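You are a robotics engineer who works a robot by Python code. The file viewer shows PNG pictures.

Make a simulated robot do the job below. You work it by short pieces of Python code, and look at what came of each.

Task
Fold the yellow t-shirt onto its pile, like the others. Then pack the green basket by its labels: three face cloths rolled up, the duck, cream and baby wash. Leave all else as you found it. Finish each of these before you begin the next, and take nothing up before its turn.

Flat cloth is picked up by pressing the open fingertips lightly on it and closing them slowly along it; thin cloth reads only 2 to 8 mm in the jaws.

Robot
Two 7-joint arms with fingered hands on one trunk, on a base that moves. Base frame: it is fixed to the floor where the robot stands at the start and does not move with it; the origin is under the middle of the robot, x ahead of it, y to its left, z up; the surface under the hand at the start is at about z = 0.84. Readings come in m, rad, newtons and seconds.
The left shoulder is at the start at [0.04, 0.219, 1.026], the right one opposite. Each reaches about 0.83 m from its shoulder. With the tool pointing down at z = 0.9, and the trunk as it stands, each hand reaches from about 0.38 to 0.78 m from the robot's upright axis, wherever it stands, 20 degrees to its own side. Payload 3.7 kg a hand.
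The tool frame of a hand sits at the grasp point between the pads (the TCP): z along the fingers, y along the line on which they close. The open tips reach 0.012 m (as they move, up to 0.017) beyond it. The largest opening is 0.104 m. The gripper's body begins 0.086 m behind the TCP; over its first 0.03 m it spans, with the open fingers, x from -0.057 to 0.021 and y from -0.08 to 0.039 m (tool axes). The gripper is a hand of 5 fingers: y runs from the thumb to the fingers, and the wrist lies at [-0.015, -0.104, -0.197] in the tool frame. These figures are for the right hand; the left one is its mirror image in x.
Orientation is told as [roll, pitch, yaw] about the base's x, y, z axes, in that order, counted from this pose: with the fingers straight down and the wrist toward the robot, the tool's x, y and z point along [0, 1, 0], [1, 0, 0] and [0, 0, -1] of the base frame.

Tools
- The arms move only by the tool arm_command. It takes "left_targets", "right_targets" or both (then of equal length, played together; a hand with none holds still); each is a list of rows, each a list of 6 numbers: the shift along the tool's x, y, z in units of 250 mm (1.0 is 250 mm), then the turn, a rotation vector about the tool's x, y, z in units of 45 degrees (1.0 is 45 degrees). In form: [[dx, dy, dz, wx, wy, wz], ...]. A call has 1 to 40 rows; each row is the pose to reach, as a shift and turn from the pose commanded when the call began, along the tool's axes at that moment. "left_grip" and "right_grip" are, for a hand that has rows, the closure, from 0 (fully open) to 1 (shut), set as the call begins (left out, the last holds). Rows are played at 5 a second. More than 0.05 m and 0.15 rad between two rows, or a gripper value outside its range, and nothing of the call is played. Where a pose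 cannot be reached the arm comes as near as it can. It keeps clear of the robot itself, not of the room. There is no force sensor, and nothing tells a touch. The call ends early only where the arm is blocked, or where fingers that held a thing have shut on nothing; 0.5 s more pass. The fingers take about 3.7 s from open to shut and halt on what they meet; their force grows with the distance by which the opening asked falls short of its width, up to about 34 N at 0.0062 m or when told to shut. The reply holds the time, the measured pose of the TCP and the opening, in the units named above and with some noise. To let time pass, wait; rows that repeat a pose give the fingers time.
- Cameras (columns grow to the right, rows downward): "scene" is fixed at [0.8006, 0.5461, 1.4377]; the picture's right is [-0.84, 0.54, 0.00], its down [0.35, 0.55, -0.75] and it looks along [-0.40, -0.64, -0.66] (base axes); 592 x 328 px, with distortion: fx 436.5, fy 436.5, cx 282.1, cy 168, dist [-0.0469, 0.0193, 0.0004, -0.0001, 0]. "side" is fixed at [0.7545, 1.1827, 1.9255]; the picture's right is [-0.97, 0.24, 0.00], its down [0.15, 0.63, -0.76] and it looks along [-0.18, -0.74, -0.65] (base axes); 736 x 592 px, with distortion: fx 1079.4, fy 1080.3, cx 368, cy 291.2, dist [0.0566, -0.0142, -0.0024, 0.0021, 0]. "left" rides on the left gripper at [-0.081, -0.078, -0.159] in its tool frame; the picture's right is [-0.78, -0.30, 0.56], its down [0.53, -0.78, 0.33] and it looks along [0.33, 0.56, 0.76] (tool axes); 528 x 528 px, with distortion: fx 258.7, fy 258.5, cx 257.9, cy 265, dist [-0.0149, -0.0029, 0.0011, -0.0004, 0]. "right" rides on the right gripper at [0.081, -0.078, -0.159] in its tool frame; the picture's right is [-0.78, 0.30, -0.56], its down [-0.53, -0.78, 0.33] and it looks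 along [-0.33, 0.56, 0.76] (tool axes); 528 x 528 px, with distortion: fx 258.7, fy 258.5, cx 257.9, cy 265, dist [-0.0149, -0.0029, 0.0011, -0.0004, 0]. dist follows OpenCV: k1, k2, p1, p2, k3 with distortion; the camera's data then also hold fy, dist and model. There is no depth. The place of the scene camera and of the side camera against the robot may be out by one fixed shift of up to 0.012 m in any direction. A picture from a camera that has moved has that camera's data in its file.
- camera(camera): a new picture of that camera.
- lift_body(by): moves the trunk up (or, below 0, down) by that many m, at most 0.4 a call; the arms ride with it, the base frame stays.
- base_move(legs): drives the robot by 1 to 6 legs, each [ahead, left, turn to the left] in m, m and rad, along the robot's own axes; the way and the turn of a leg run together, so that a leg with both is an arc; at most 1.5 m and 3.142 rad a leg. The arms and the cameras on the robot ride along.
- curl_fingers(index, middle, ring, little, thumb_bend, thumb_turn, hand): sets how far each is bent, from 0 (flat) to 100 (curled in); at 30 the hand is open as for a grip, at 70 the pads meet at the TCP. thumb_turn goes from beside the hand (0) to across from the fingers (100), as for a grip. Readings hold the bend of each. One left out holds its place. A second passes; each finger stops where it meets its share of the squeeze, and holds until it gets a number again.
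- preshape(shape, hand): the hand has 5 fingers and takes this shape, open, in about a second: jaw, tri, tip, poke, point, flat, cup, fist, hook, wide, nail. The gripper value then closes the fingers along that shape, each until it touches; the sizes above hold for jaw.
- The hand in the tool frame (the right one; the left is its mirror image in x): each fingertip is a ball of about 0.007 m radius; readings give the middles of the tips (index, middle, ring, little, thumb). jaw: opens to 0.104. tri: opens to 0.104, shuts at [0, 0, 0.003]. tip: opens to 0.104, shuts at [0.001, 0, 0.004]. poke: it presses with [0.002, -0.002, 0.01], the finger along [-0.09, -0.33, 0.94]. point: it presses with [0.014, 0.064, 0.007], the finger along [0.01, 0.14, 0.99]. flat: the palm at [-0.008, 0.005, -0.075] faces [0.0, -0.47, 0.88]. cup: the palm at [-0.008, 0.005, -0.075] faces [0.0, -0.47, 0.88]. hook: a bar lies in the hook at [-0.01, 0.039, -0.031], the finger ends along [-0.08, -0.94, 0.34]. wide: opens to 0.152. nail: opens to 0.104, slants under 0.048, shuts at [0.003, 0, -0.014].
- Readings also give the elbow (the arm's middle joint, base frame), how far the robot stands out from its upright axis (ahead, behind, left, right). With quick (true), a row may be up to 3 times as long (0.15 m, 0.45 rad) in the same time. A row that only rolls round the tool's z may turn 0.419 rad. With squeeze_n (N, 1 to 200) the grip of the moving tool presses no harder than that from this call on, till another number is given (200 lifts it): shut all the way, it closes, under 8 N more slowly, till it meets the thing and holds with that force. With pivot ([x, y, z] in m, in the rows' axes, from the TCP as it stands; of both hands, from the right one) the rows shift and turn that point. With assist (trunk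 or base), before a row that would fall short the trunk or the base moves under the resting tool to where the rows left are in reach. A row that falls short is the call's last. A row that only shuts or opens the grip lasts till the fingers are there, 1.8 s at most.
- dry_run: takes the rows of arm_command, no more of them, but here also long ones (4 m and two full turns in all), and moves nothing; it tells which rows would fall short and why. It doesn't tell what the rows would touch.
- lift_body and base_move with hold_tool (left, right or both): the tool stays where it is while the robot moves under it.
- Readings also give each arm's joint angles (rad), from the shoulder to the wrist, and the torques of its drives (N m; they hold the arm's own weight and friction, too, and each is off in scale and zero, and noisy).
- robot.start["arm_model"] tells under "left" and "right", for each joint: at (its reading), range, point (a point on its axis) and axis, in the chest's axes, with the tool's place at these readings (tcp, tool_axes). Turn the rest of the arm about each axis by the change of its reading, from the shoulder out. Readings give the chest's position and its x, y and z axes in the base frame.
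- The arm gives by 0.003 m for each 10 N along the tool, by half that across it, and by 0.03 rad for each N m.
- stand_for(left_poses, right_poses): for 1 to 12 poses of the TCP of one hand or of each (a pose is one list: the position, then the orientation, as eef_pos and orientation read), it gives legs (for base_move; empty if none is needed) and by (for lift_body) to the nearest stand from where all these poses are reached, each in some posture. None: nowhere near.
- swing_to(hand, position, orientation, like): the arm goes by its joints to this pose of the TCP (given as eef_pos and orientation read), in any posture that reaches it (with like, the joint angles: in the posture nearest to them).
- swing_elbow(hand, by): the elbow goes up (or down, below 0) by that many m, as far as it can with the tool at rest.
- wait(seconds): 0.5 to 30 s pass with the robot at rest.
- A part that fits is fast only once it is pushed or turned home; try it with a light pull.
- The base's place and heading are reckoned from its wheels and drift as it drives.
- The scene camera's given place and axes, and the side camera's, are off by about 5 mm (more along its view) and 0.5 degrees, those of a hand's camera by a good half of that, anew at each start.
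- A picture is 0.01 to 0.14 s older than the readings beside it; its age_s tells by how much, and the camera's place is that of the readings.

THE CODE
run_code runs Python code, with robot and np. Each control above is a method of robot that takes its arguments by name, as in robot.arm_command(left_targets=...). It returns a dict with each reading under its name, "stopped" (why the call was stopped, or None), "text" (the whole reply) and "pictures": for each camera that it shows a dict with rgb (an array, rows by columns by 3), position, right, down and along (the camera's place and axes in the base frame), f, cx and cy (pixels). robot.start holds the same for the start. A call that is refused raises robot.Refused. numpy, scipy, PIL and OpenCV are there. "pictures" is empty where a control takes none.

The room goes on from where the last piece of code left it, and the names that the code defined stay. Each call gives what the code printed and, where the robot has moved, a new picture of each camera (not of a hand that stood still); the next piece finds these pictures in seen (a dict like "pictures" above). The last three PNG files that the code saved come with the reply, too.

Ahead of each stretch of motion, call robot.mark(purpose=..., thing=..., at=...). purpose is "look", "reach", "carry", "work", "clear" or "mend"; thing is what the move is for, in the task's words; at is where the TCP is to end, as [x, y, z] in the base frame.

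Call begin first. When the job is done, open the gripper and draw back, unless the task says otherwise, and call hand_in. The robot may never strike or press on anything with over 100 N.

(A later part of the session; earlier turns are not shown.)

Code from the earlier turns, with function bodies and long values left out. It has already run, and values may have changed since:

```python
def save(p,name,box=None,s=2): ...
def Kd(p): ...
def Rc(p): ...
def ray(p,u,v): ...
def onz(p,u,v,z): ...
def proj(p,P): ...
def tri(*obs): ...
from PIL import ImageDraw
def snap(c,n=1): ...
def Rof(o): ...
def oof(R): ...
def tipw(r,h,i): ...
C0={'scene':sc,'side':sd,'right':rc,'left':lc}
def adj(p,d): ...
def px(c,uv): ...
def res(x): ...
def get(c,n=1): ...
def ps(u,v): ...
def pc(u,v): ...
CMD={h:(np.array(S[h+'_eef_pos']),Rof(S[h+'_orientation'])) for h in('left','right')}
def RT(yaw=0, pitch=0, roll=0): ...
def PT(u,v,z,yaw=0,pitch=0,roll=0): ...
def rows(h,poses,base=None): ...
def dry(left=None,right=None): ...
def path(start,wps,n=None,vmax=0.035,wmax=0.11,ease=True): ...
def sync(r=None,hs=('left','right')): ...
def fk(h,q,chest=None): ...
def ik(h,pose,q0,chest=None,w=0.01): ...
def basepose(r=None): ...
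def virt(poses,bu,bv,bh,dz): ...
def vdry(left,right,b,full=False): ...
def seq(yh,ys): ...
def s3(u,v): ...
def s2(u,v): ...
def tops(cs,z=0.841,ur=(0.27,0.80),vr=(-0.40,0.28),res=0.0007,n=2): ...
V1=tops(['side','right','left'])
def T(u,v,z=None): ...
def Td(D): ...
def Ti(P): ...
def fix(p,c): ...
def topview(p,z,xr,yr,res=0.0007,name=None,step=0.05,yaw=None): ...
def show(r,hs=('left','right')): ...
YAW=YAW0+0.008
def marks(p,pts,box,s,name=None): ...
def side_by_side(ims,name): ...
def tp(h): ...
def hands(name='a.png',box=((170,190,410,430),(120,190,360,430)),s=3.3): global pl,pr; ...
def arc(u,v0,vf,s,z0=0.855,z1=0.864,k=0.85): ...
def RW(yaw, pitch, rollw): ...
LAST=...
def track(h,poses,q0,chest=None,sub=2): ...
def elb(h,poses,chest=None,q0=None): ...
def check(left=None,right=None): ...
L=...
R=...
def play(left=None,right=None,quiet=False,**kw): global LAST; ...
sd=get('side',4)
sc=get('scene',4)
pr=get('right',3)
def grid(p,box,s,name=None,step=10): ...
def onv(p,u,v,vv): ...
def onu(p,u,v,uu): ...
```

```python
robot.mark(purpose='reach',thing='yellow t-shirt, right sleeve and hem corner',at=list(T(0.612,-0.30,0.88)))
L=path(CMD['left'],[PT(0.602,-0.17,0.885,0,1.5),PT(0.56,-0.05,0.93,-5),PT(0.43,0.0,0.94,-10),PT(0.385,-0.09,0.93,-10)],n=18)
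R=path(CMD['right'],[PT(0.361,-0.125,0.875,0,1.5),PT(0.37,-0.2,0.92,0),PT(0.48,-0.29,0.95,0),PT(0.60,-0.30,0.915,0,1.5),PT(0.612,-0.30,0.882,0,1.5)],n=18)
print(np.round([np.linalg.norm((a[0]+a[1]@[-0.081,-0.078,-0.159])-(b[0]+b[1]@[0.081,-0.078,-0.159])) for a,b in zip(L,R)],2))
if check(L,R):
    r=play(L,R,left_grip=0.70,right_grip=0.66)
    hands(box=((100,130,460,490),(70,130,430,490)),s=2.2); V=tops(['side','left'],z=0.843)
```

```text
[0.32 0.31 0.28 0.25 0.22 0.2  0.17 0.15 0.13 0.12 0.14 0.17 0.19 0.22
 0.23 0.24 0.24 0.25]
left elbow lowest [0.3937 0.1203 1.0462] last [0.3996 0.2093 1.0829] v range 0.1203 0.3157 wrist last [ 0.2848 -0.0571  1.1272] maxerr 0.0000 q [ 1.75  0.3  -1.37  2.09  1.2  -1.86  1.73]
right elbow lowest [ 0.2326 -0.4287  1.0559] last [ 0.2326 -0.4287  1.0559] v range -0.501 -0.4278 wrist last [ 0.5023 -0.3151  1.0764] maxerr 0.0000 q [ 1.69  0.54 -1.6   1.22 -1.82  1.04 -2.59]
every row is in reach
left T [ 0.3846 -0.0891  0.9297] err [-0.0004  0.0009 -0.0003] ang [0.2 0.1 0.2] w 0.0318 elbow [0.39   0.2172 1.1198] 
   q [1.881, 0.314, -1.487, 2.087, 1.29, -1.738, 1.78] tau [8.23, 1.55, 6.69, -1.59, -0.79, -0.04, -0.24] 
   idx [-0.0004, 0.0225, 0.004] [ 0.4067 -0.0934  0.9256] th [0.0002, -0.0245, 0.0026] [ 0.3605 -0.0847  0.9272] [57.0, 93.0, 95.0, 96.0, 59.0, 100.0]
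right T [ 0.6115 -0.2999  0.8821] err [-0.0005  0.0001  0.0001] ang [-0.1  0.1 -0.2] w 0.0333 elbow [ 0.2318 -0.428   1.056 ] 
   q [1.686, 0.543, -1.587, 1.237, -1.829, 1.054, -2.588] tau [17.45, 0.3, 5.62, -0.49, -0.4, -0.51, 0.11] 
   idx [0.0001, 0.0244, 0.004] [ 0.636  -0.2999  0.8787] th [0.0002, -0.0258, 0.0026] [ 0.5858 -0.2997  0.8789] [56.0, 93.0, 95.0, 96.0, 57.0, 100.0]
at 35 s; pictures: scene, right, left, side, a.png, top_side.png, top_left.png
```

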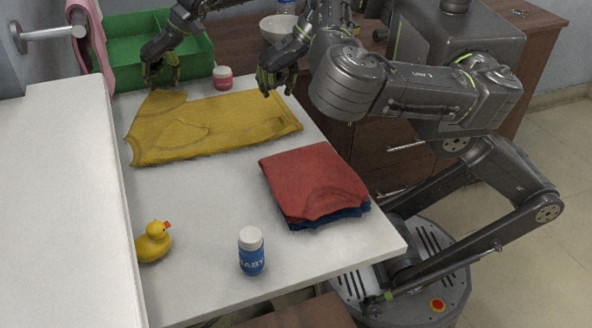

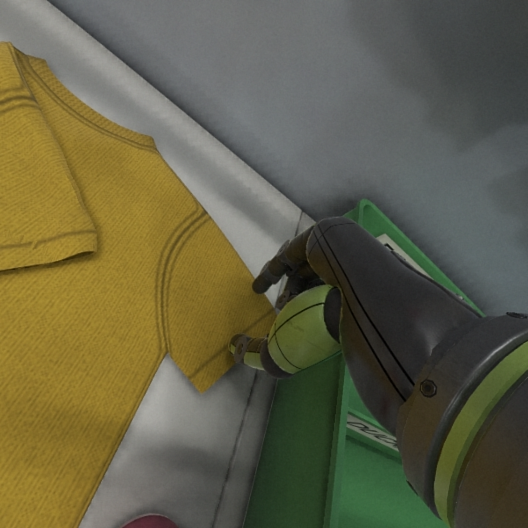

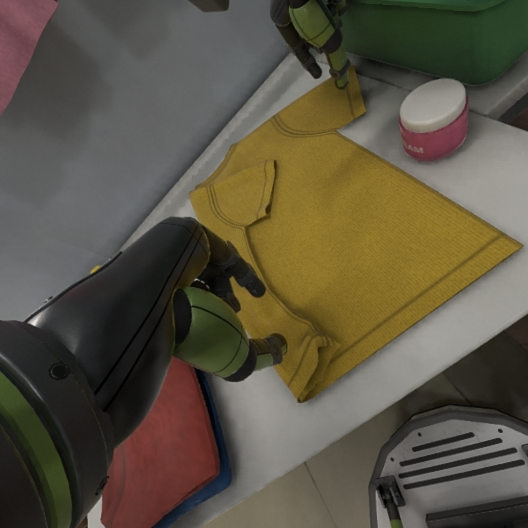

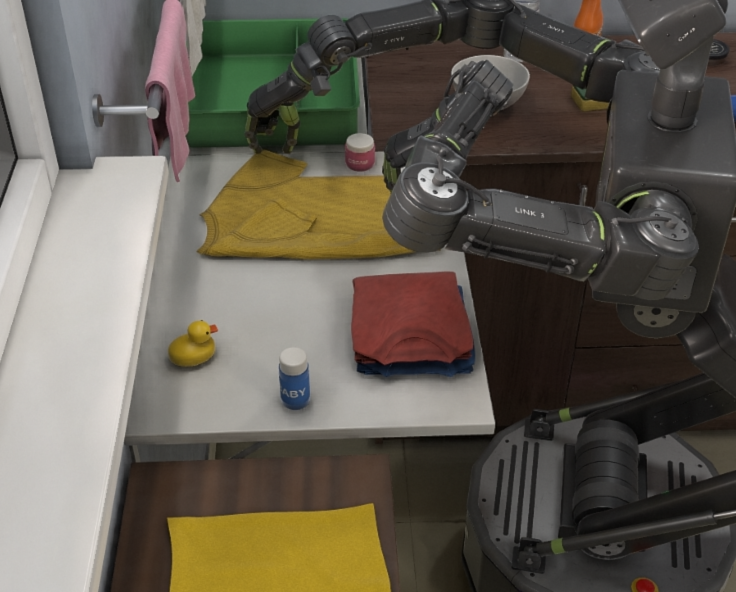

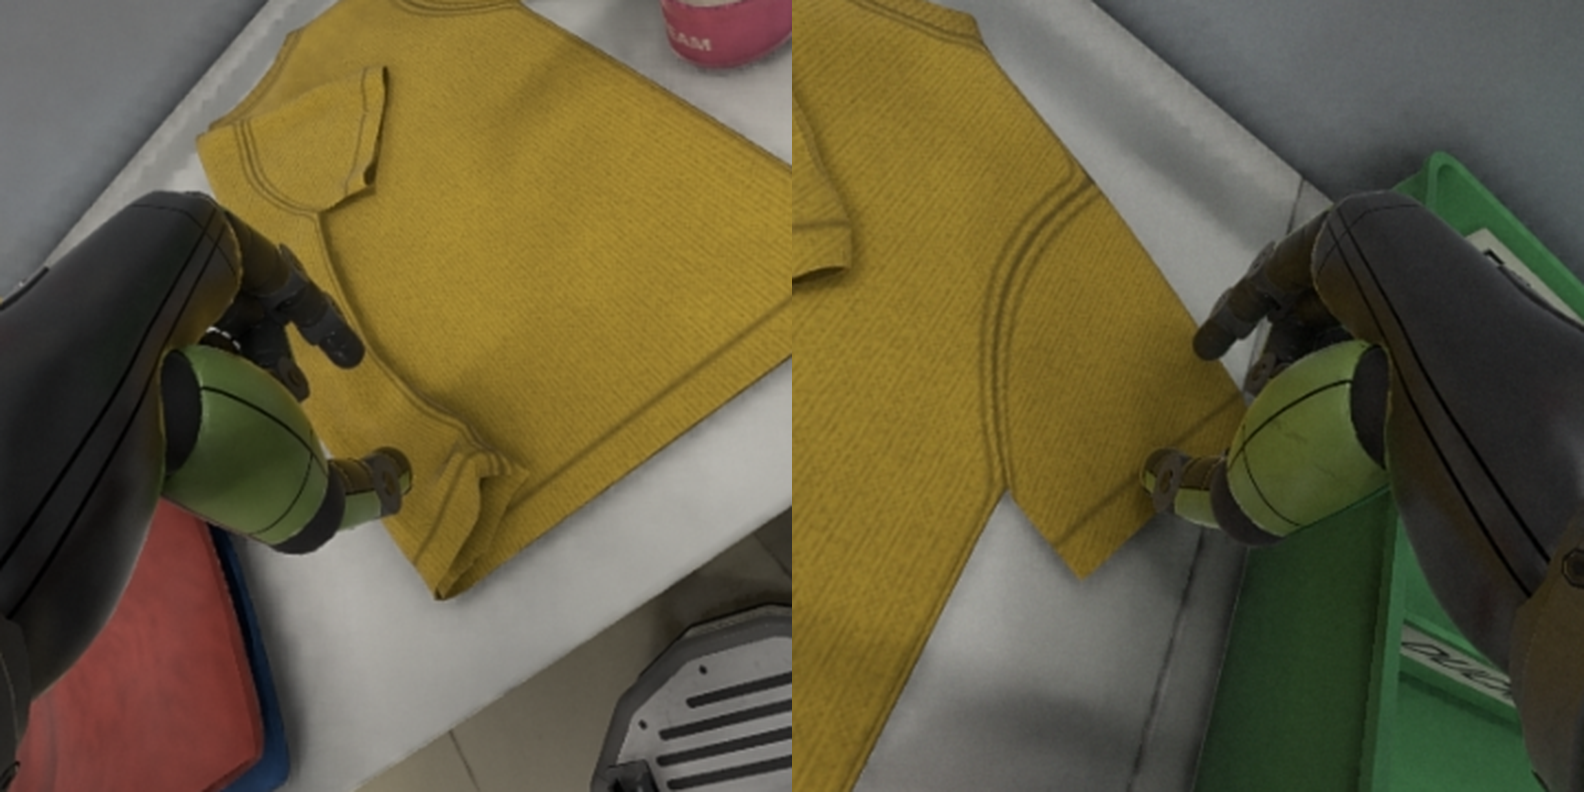

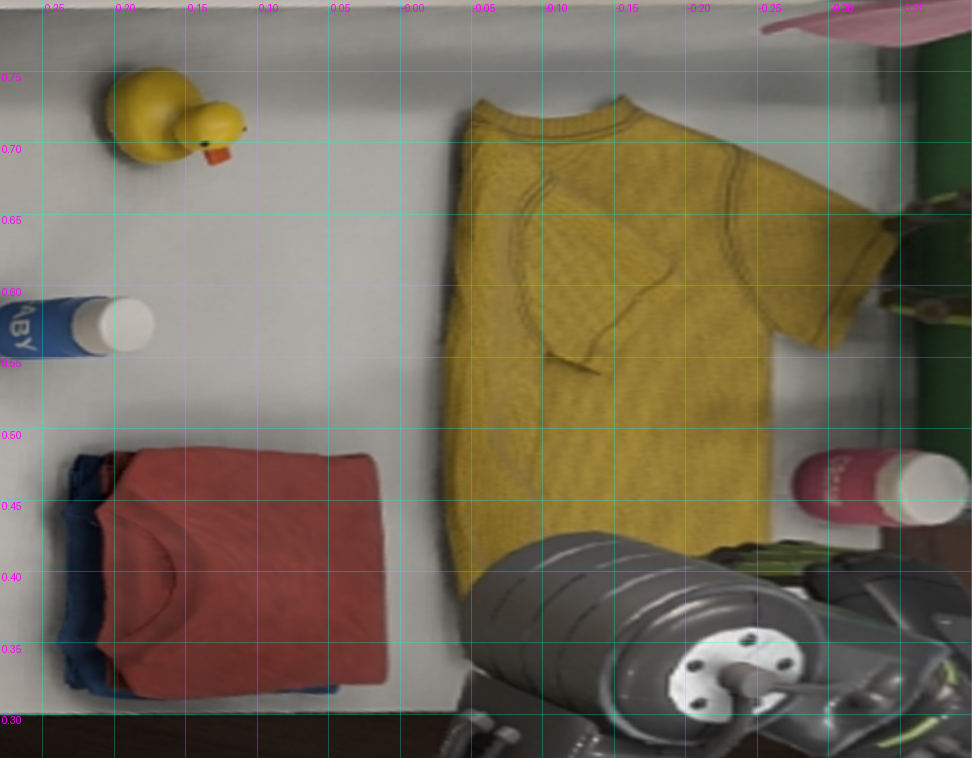

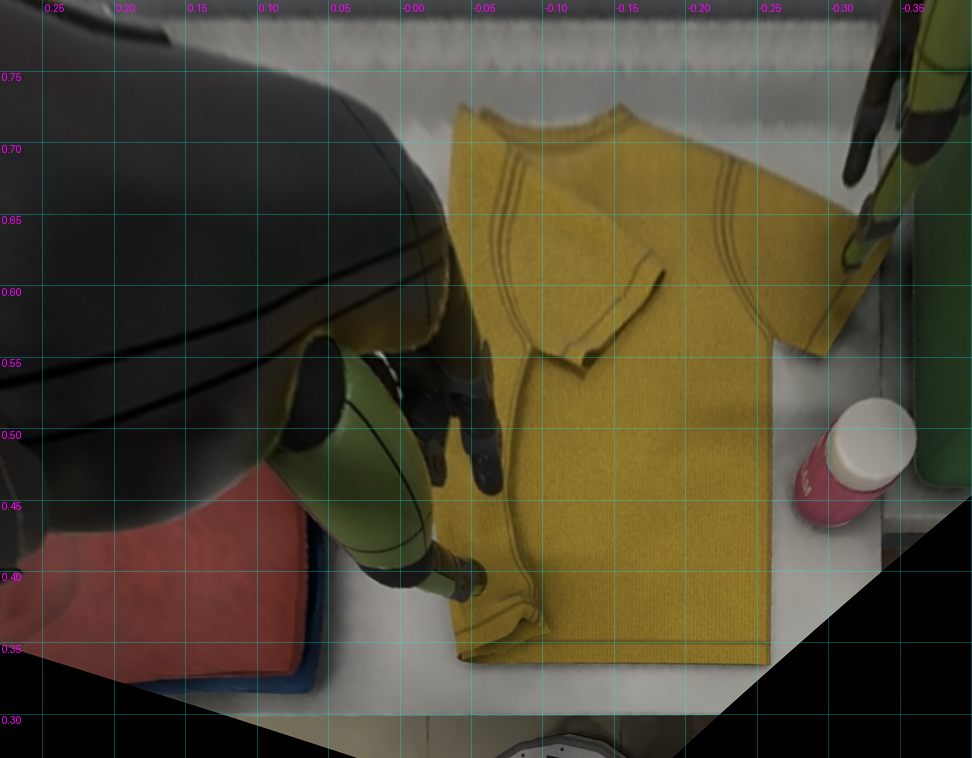

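```python
L=path(CMD['left'],[(T(0.372,-0.2,0.905),RW(-10,1.5,10)),(T(0.367,-0.246,0.875),RW(-10,1.5,15)),(T(0.367,-0.248,0.8525),RW(-10,1.5,15))],n=13)
R=path(CMD['right'],[PT(0.612,-0.302,0.8525,0,1.5)],n=13)
if check(L,R):
    r=play(L,R)
    pl,pr=get('left',1),get('right',1)
    side_by_side([marks(pl,tp('left'),(200,210,400,410),4),marks(pr,tp('right'),(150,210,350,410),4)],'a.png')
```

```text
left elbow lowest [0.3366 0.0153 1.0888] last [0.3366 0.0153 1.0888] v range 0.0153 0.1999 wrist last [ 0.2617 -0.2657  1.049 ] maxerr 0.0000 q [ 1.8  -0.35 -1.7   1.36  1.24 -1.74  1.63]
right elbow lowest [ 0.2321 -0.4313  1.0405] last [ 0.2321 -0.4313  1.0405] v range -0.4313 -0.4291 wrist last [ 0.5023 -0.317   1.0469] maxerr 0.0000 q [ 1.64  0.55 -1.61  1.24 -1.86  1.   -2.58]
every row is in reach
left T [ 0.3669 -0.2473  0.8539] err [-0.0001  0.0007  0.0014] ang [-0. -0. -0.] w 0.0318 elbow [0.3359 0.0177 1.088 ] 
   q [1.805, -0.351, -1.689, 1.358, 1.237, -1.747, 1.625] tau [7.11, 2.17, 5.65, -1.39, -0.54, 0.09, -0.2] 
   idx [-0.0004, 0.0225, 0.004] [ 0.3891 -0.2506  0.8495] th [0.0002, -0.0245, 0.0026] [ 0.3429 -0.2422  0.8519] [58.0, 93.0, 95.0, 96.0, 59.0, 100.0]
right T [ 0.6118 -0.3016  0.8571] err [-0.0002  0.0004  0.0046] ang [-0.1  0.  -0.3] w 0.034 elbow [ 0.2321 -0.4291  1.044 ] 
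   q [1.644, 0.546, -1.6, 1.239, -1.861, 1.011, -2.573] tau [13.0, -0.57, 3.68, -0.88, -0.12, -0.28, 0.03] 
   idx [0.0001, 0.0244, 0.004] [ 0.6363 -0.3016  0.8537] th [-0.001, -0.0261, 0.0026] [ 0.5858 -0.3025  0.8538] [56.0, 93.0, 95.0, 96.0, 57.0, 100.0]
at 38 s; pictures: scene, right, left, side, a.png
```

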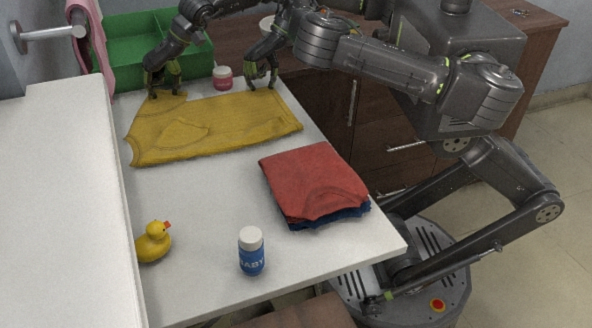

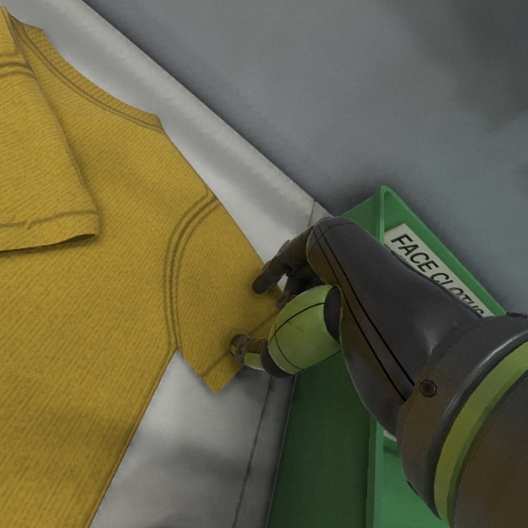

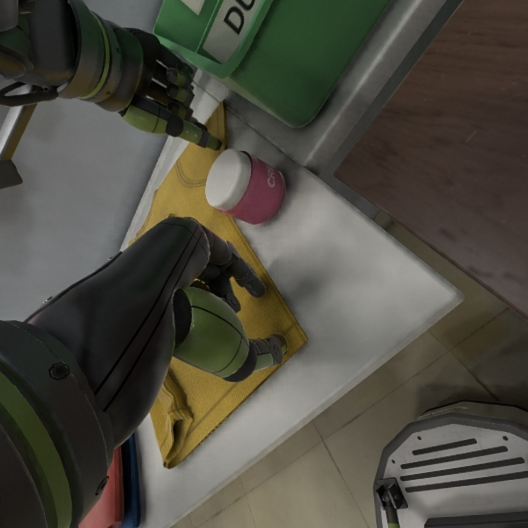

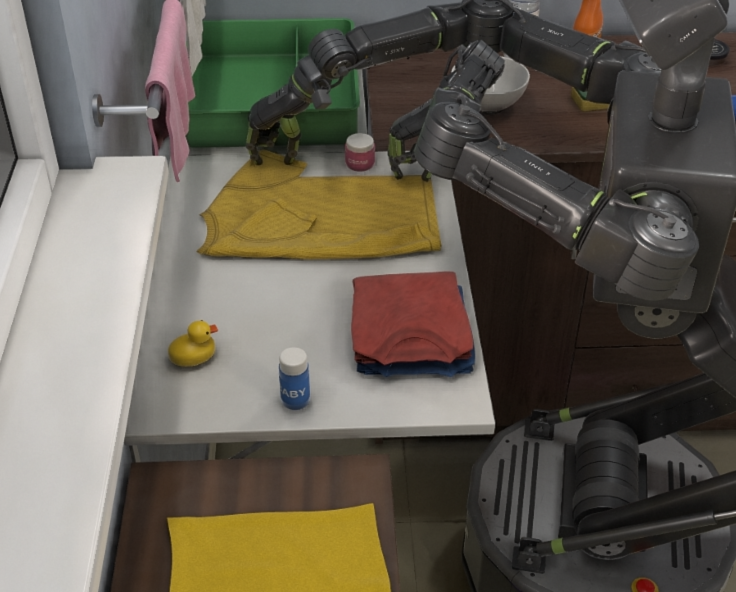

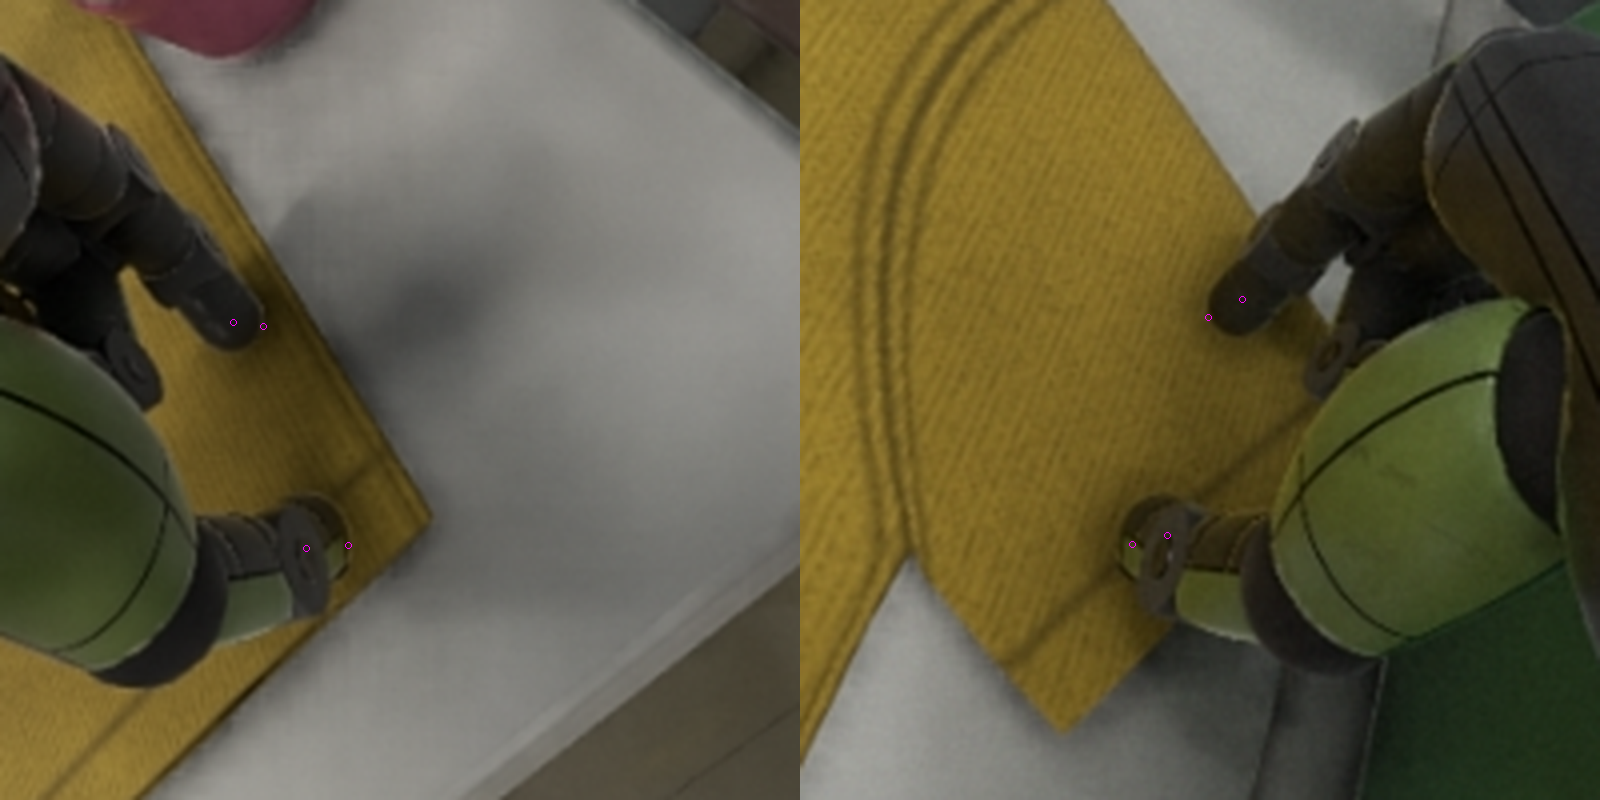

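```python
robot.mark(purpose='work',thing='yellow t-shirt, fold right side in',at=list(T(0.61,-0.14,0.876)))
r=play([(T(0.367,-0.248,0.8505),RW(-10,4,15))],[PT(0.612,-0.302,0.8535,0,1.5)],quiet=True)
n=7
L=[(T(0.367+0.018*min(1,(i+1)/5.5),-0.248-0.003*min(1,(i+1)/5.5),0.8505),RW(-10,4,15)) for i in range(n)]
R=[PT(0.612,-0.302,0.8535,0,1.5) for i in range(n)]
r=play(L,R,left_grip=1.0,right_grip=1.0)
hands()
```

```text
left T [ 0.3845 -0.2518  0.8536] err [-0.0005 -0.0008  0.0031] ang [-0.1  0.1  0. ] w 0.0 elbow [0.3414 0.0196 1.0701] 
   q [1.731, -0.34, -1.649, 1.333, 1.105, -1.778, 1.573] tau [6.68, 2.47, 4.59, -0.52, -0.24, 0.01, -0.19] 
   idx [-0.002, 0.0038, 0.0036] [ 0.3881 -0.2535  0.8497] th [0.0017, -0.0092, 0.0041] [ 0.376  -0.2474  0.8499] [69.0, 95.0, 97.0, 98.0, 70.0, 100.0]
right T [ 0.6115 -0.3019  0.8571] err [-0.0005  0.0001  0.0036] ang [-0.1 -0.1 -0.3] w 0.0 elbow [ 0.231  -0.4293  1.044 ] 
   q [1.641, 0.548, -1.602, 1.241, -1.862, 1.007, -2.573] tau [13.95, 0.79, 3.82, -0.63, -0.44, -0.34, 0.04] 
   idx [0.0021, 0.0029, 0.004] [ 0.6145 -0.2998  0.8532] th [0.0001, -0.0114, 0.0021] [ 0.6002 -0.3017  0.8547] [70.0, 95.0, 97.0, 98.0, 69.0, 100.0]
at 42 s; pictures: scene, right, left, side, a.png
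```

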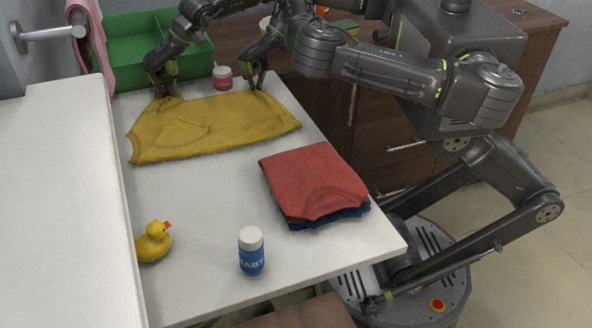

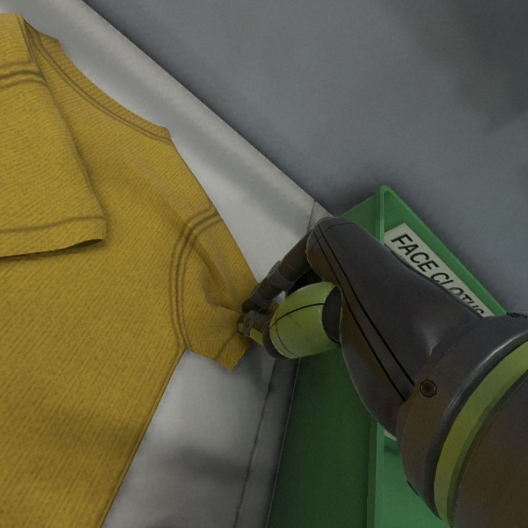

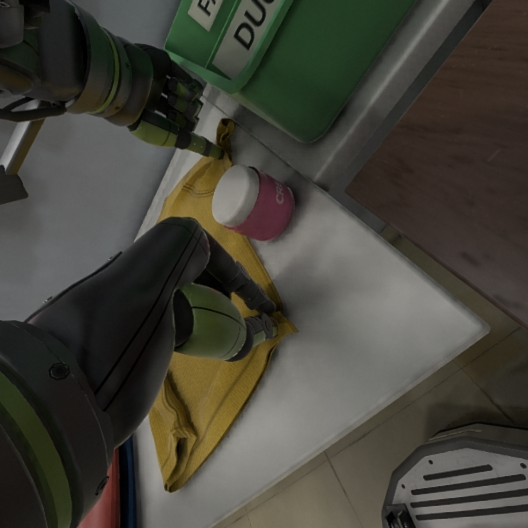

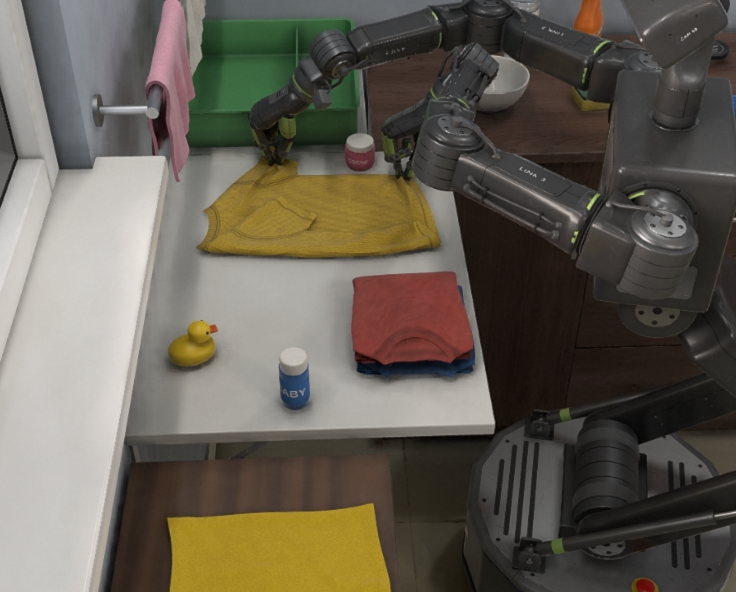

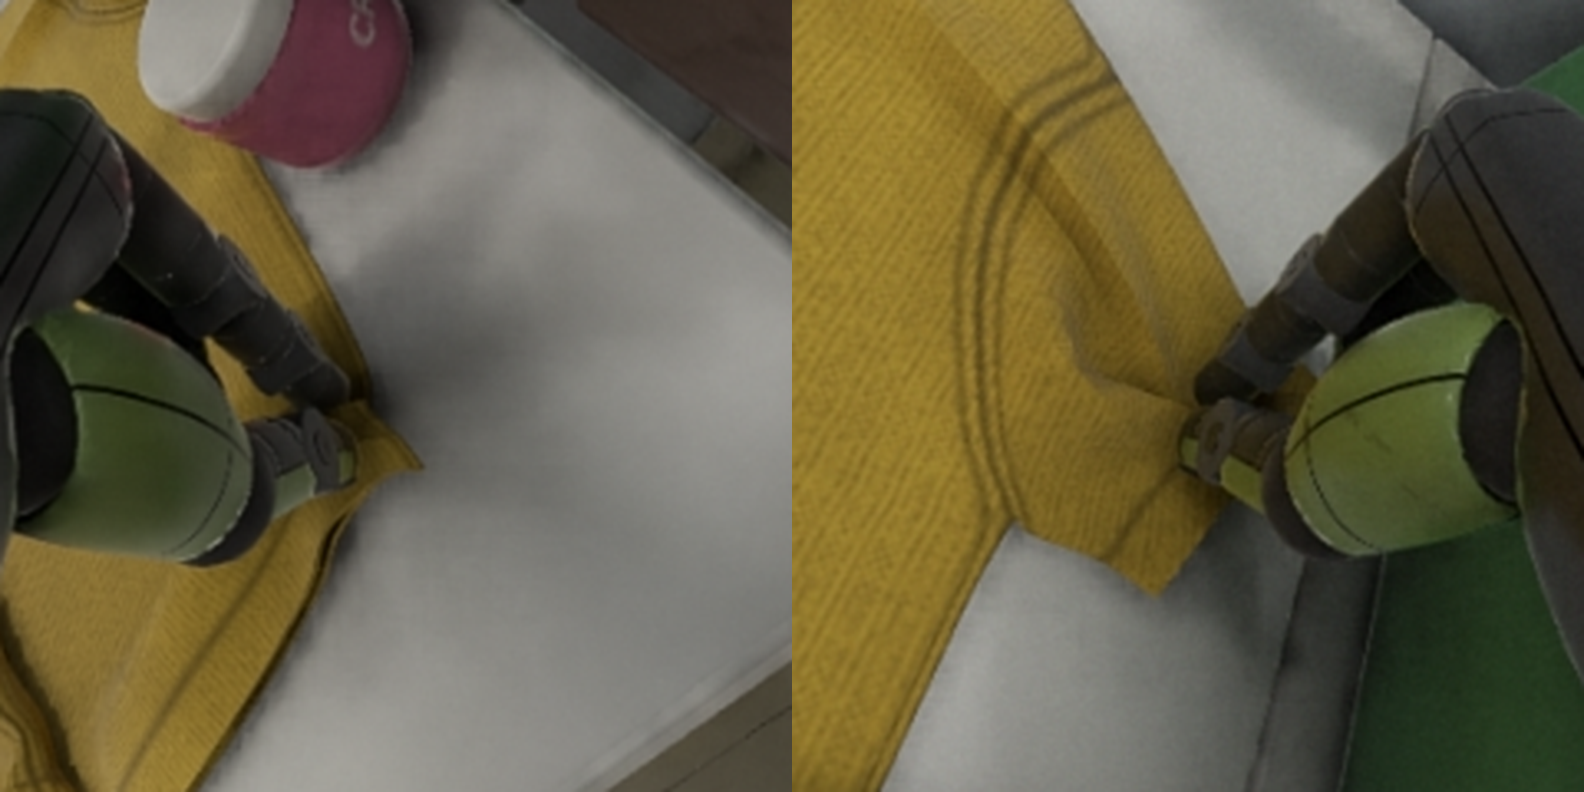

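```python
R=path(CMD['right'],[(T(0.612,-0.285,0.895),RW(0,1.5,-5)),(T(0.612,-0.228,0.94),RW(0,1.5,-17)),(T(0.612,-0.18,0.915),RW(0,1.5,-27)),(T(0.612,-0.152,0.878),RW(0,1.5,-33))],n=16)
L=path(CMD['left'],[(T(0.385,-0.243,0.875),RW(-10,3,2)),(T(0.384,-0.222,0.897),RW(-10,2,-20)),(T(0.382,-0.205,0.892),RW(-10,1.5,-36)),(T(0.380,-0.192,0.881),RW(-10,1.5,-48))],n=16)
if check(L,R):
    r=play(L,R); hands(box=((100,130,460,490),(70,130,430,490)),s=2.2); V=tops(['side','right'],z=0.843)
```

```text
left elbow lowest [0.3965 0.2416 0.9715] last [0.3965 0.2416 0.9715] v range 0.0289 0.2416 wrist last [ 0.2747 -0.025   0.986 ] maxerr 0.0000 q [ 1.39  0.41 -1.55  2.26  0.33 -1.31  2.32]
right elbow lowest [ 0.2335 -0.4268  1.0478] last [ 0.2983 -0.2666  1.0844] v range -0.4268 -0.2666 wrist last [ 0.5023 -0.0588  1.0492] maxerr 0.0000 q [ 1.78 -0.03 -1.84  1.1  -2.13  1.4  -2.34]
every row is in reach
left T [ 0.3798 -0.1915  0.8815] err [-0.0002  0.0005  0.0005] ang [0.  0.4 0.1] w 0.0 elbow [0.3989 0.2403 0.9691] 
   q [1.395, 0.394, -1.539, 2.262, 0.347, -1.333, 2.321] tau [7.69, -0.51, 7.23, 1.22, -1.22, 0.2, -0.31] 
   idx [-0.002, 0.0038, 0.0036] [ 0.3833 -0.1958  0.8811] th [0.0017, -0.0092, 0.0041] [ 0.3711 -0.1925  0.8762] [68.0, 100.0, 100.0, 100.0, 70.0, 100.0]
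right T [ 0.6118 -0.1511  0.8783] err [-0.0002  0.0009  0.0003] ang [-0.1  0.2 -0.2] w 0.0 elbow [ 0.2985 -0.2667  1.085 ] 
   q [1.791, -0.017, -1.833, 1.126, -2.122, 1.41, -2.337] tau [16.88, 2.03, 4.15, -2.32, -0.87, 0.06, 0.09] 
   idx [0.0016, 0.0053, 0.004] [ 0.6172 -0.1519  0.8742] th [-0.0004, -0.0089, 0.0035] [ 0.603  -0.1534  0.8754] [70.0, 100.0, 100.0, 100.0, 69.0, 100.0]
at 51 s; pictures: scene, right, left, side, a.png, top_side.png, top_right.png
```

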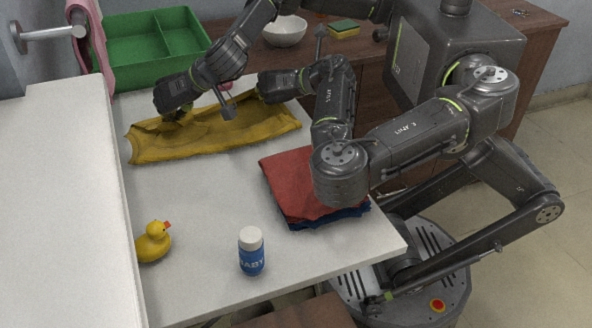

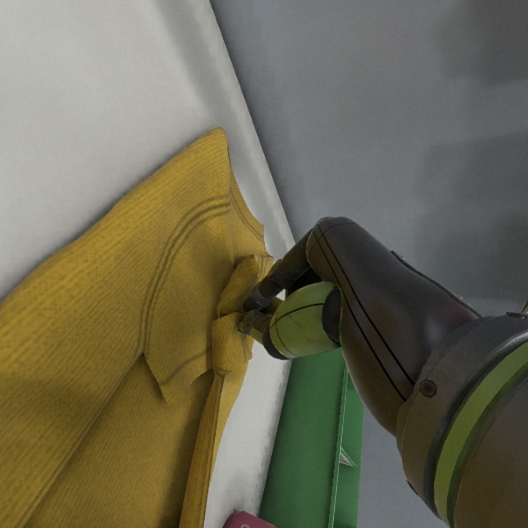

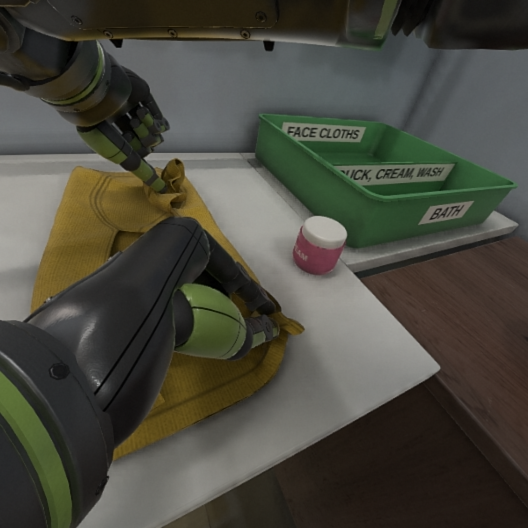

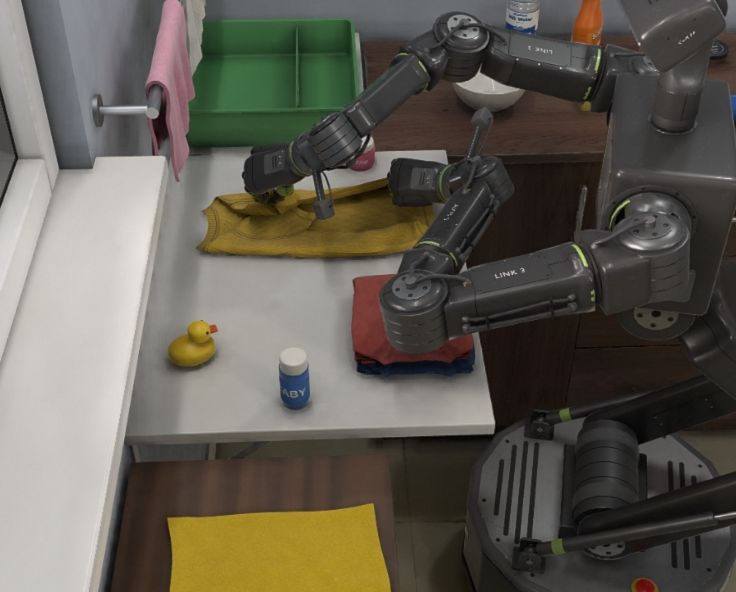

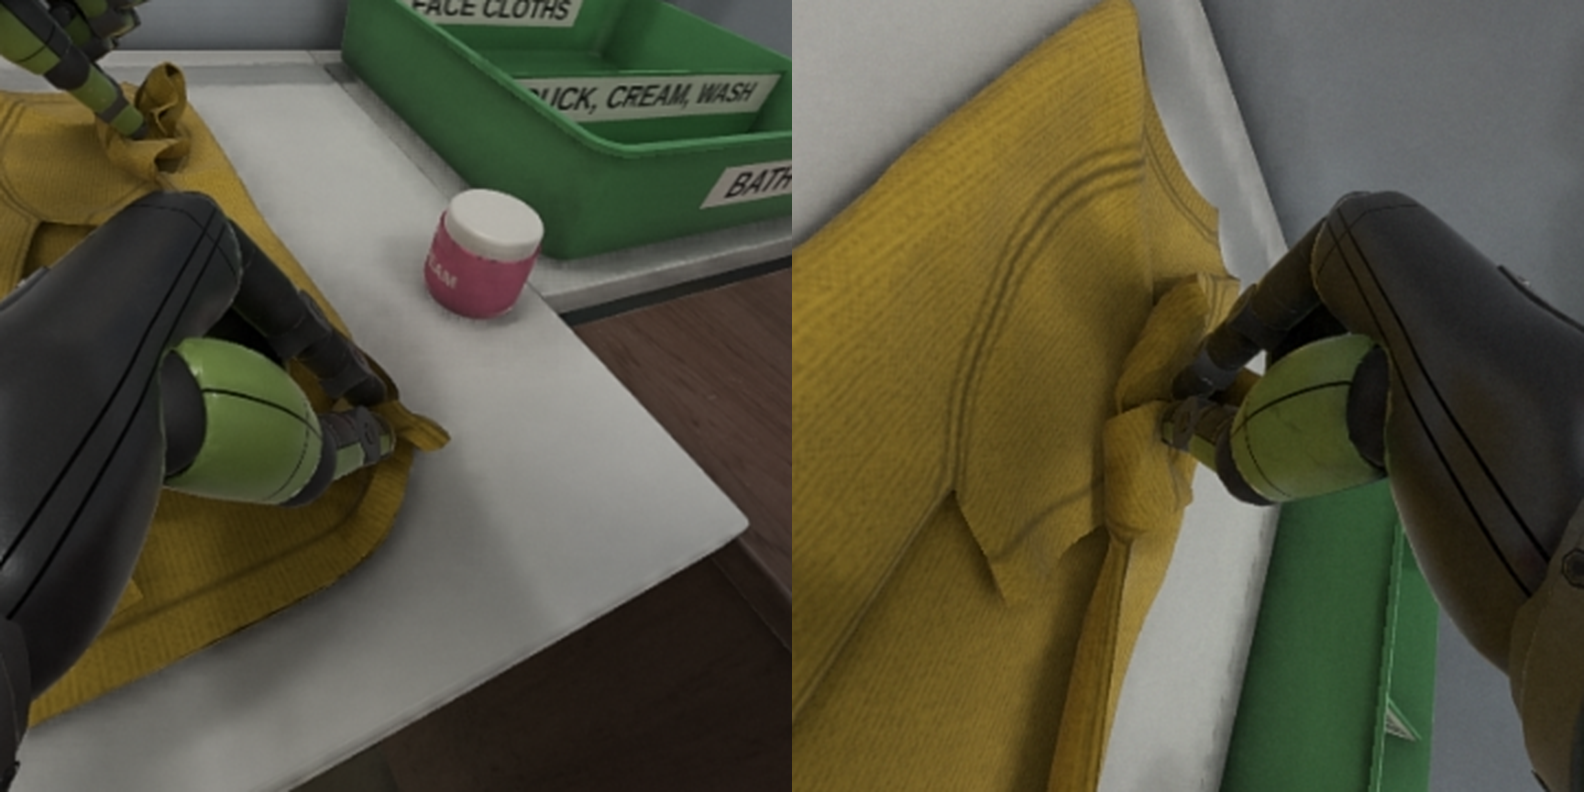

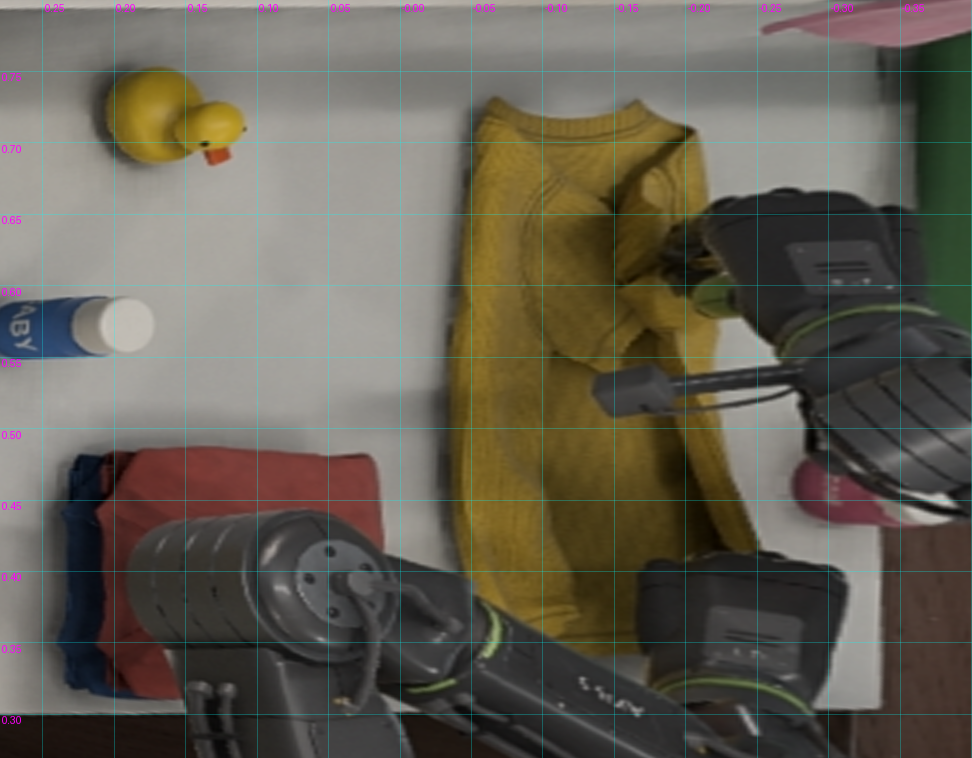

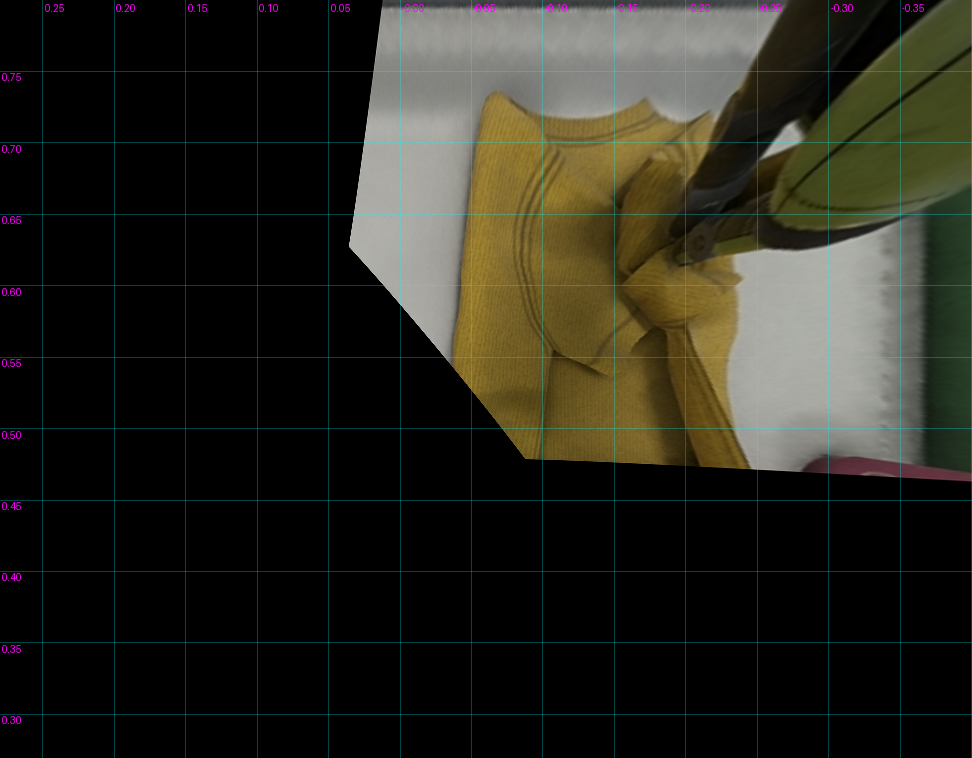

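```python
print(onu(pl,285,362,0.35),onu(pl,270,385,0.345),onu(pl,230,410,0.343))
R=path(CMD['right'],[(T(0.612,-0.146,0.876),RW(0,1.5,-33))],n=4)
L=path(CMD['left'],[(T(0.377,-0.172,0.872),RW(-10,1.5,-46))],n=4)
if check(L,R):
    r=play(L,R); hands(box=((100,130,460,490),(70,130,430,490)),s=2.2); V=tops(['side','left'],z=0.846)
```

```text
[ 0.35   -0.1993  0.8585] [ 0.345  -0.1885  0.8385] [ 0.343  -0.1565  0.8266]
left elbow lowest [0.3986 0.2438 0.9683] last [0.3968 0.2564 0.9688] v range 0.2438 0.2564 wrist last [ 0.2717 -0.0087  0.9827] maxerr 0.0000 q [ 1.39  0.45 -1.56  2.31  0.35 -1.34  2.3 ]
right elbow lowest [ 0.3003 -0.2627  1.082 ] last [ 0.3003 -0.2627  1.082 ] v range -0.2667 -0.2627 wrist last [ 0.5023 -0.0528  1.0472] maxerr 0.0000 q [ 1.78 -0.03 -1.83  1.11 -2.12  1.4  -2.34]
every row is in reach
left T [ 0.377  -0.1708  0.872 ] err [-0.      0.0012  0.    ] ang [-0.   0.   0.1] w 0.0 elbow [0.3968 0.2561 0.971 ] 
   q [1.391, 0.445, -1.567, 2.314, 0.342, -1.346, 2.313] tau [7.89, -0.61, 7.04, 1.12, -1.16, 0.14, -0.35] 
   idx [-0.002, 0.0038, 0.0036] [ 0.3805 -0.1752  0.8715] th [0.0017, -0.0092, 0.0041] [ 0.3683 -0.1717  0.8667] [68.0, 100.0, 100.0, 100.0, 70.0, 100.0]
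right T [ 0.6121 -0.1458  0.8761] err [0.0001 0.0002 0.0001] ang [-0.2  0.2 -0.3] w 0.0 elbow [ 0.2997 -0.2623  1.085 ] 
   q [1.782, -0.033, -1.836, 1.115, -2.126, 1.408, -2.328] tau [16.14, 0.94, 4.48, -2.42, -0.76, 0.0, 0.06] 
   idx [0.0016, 0.0053, 0.004] [ 0.6175 -0.1466  0.872 ] th [-0.0004, -0.0089, 0.0035] [ 0.6033 -0.1481  0.8732] [70.0, 100.0, 100.0, 100.0, 69.0, 100.0]
at 54 s; pictures: scene, right, left, side, a.png, top_side.png, top_left.png
```

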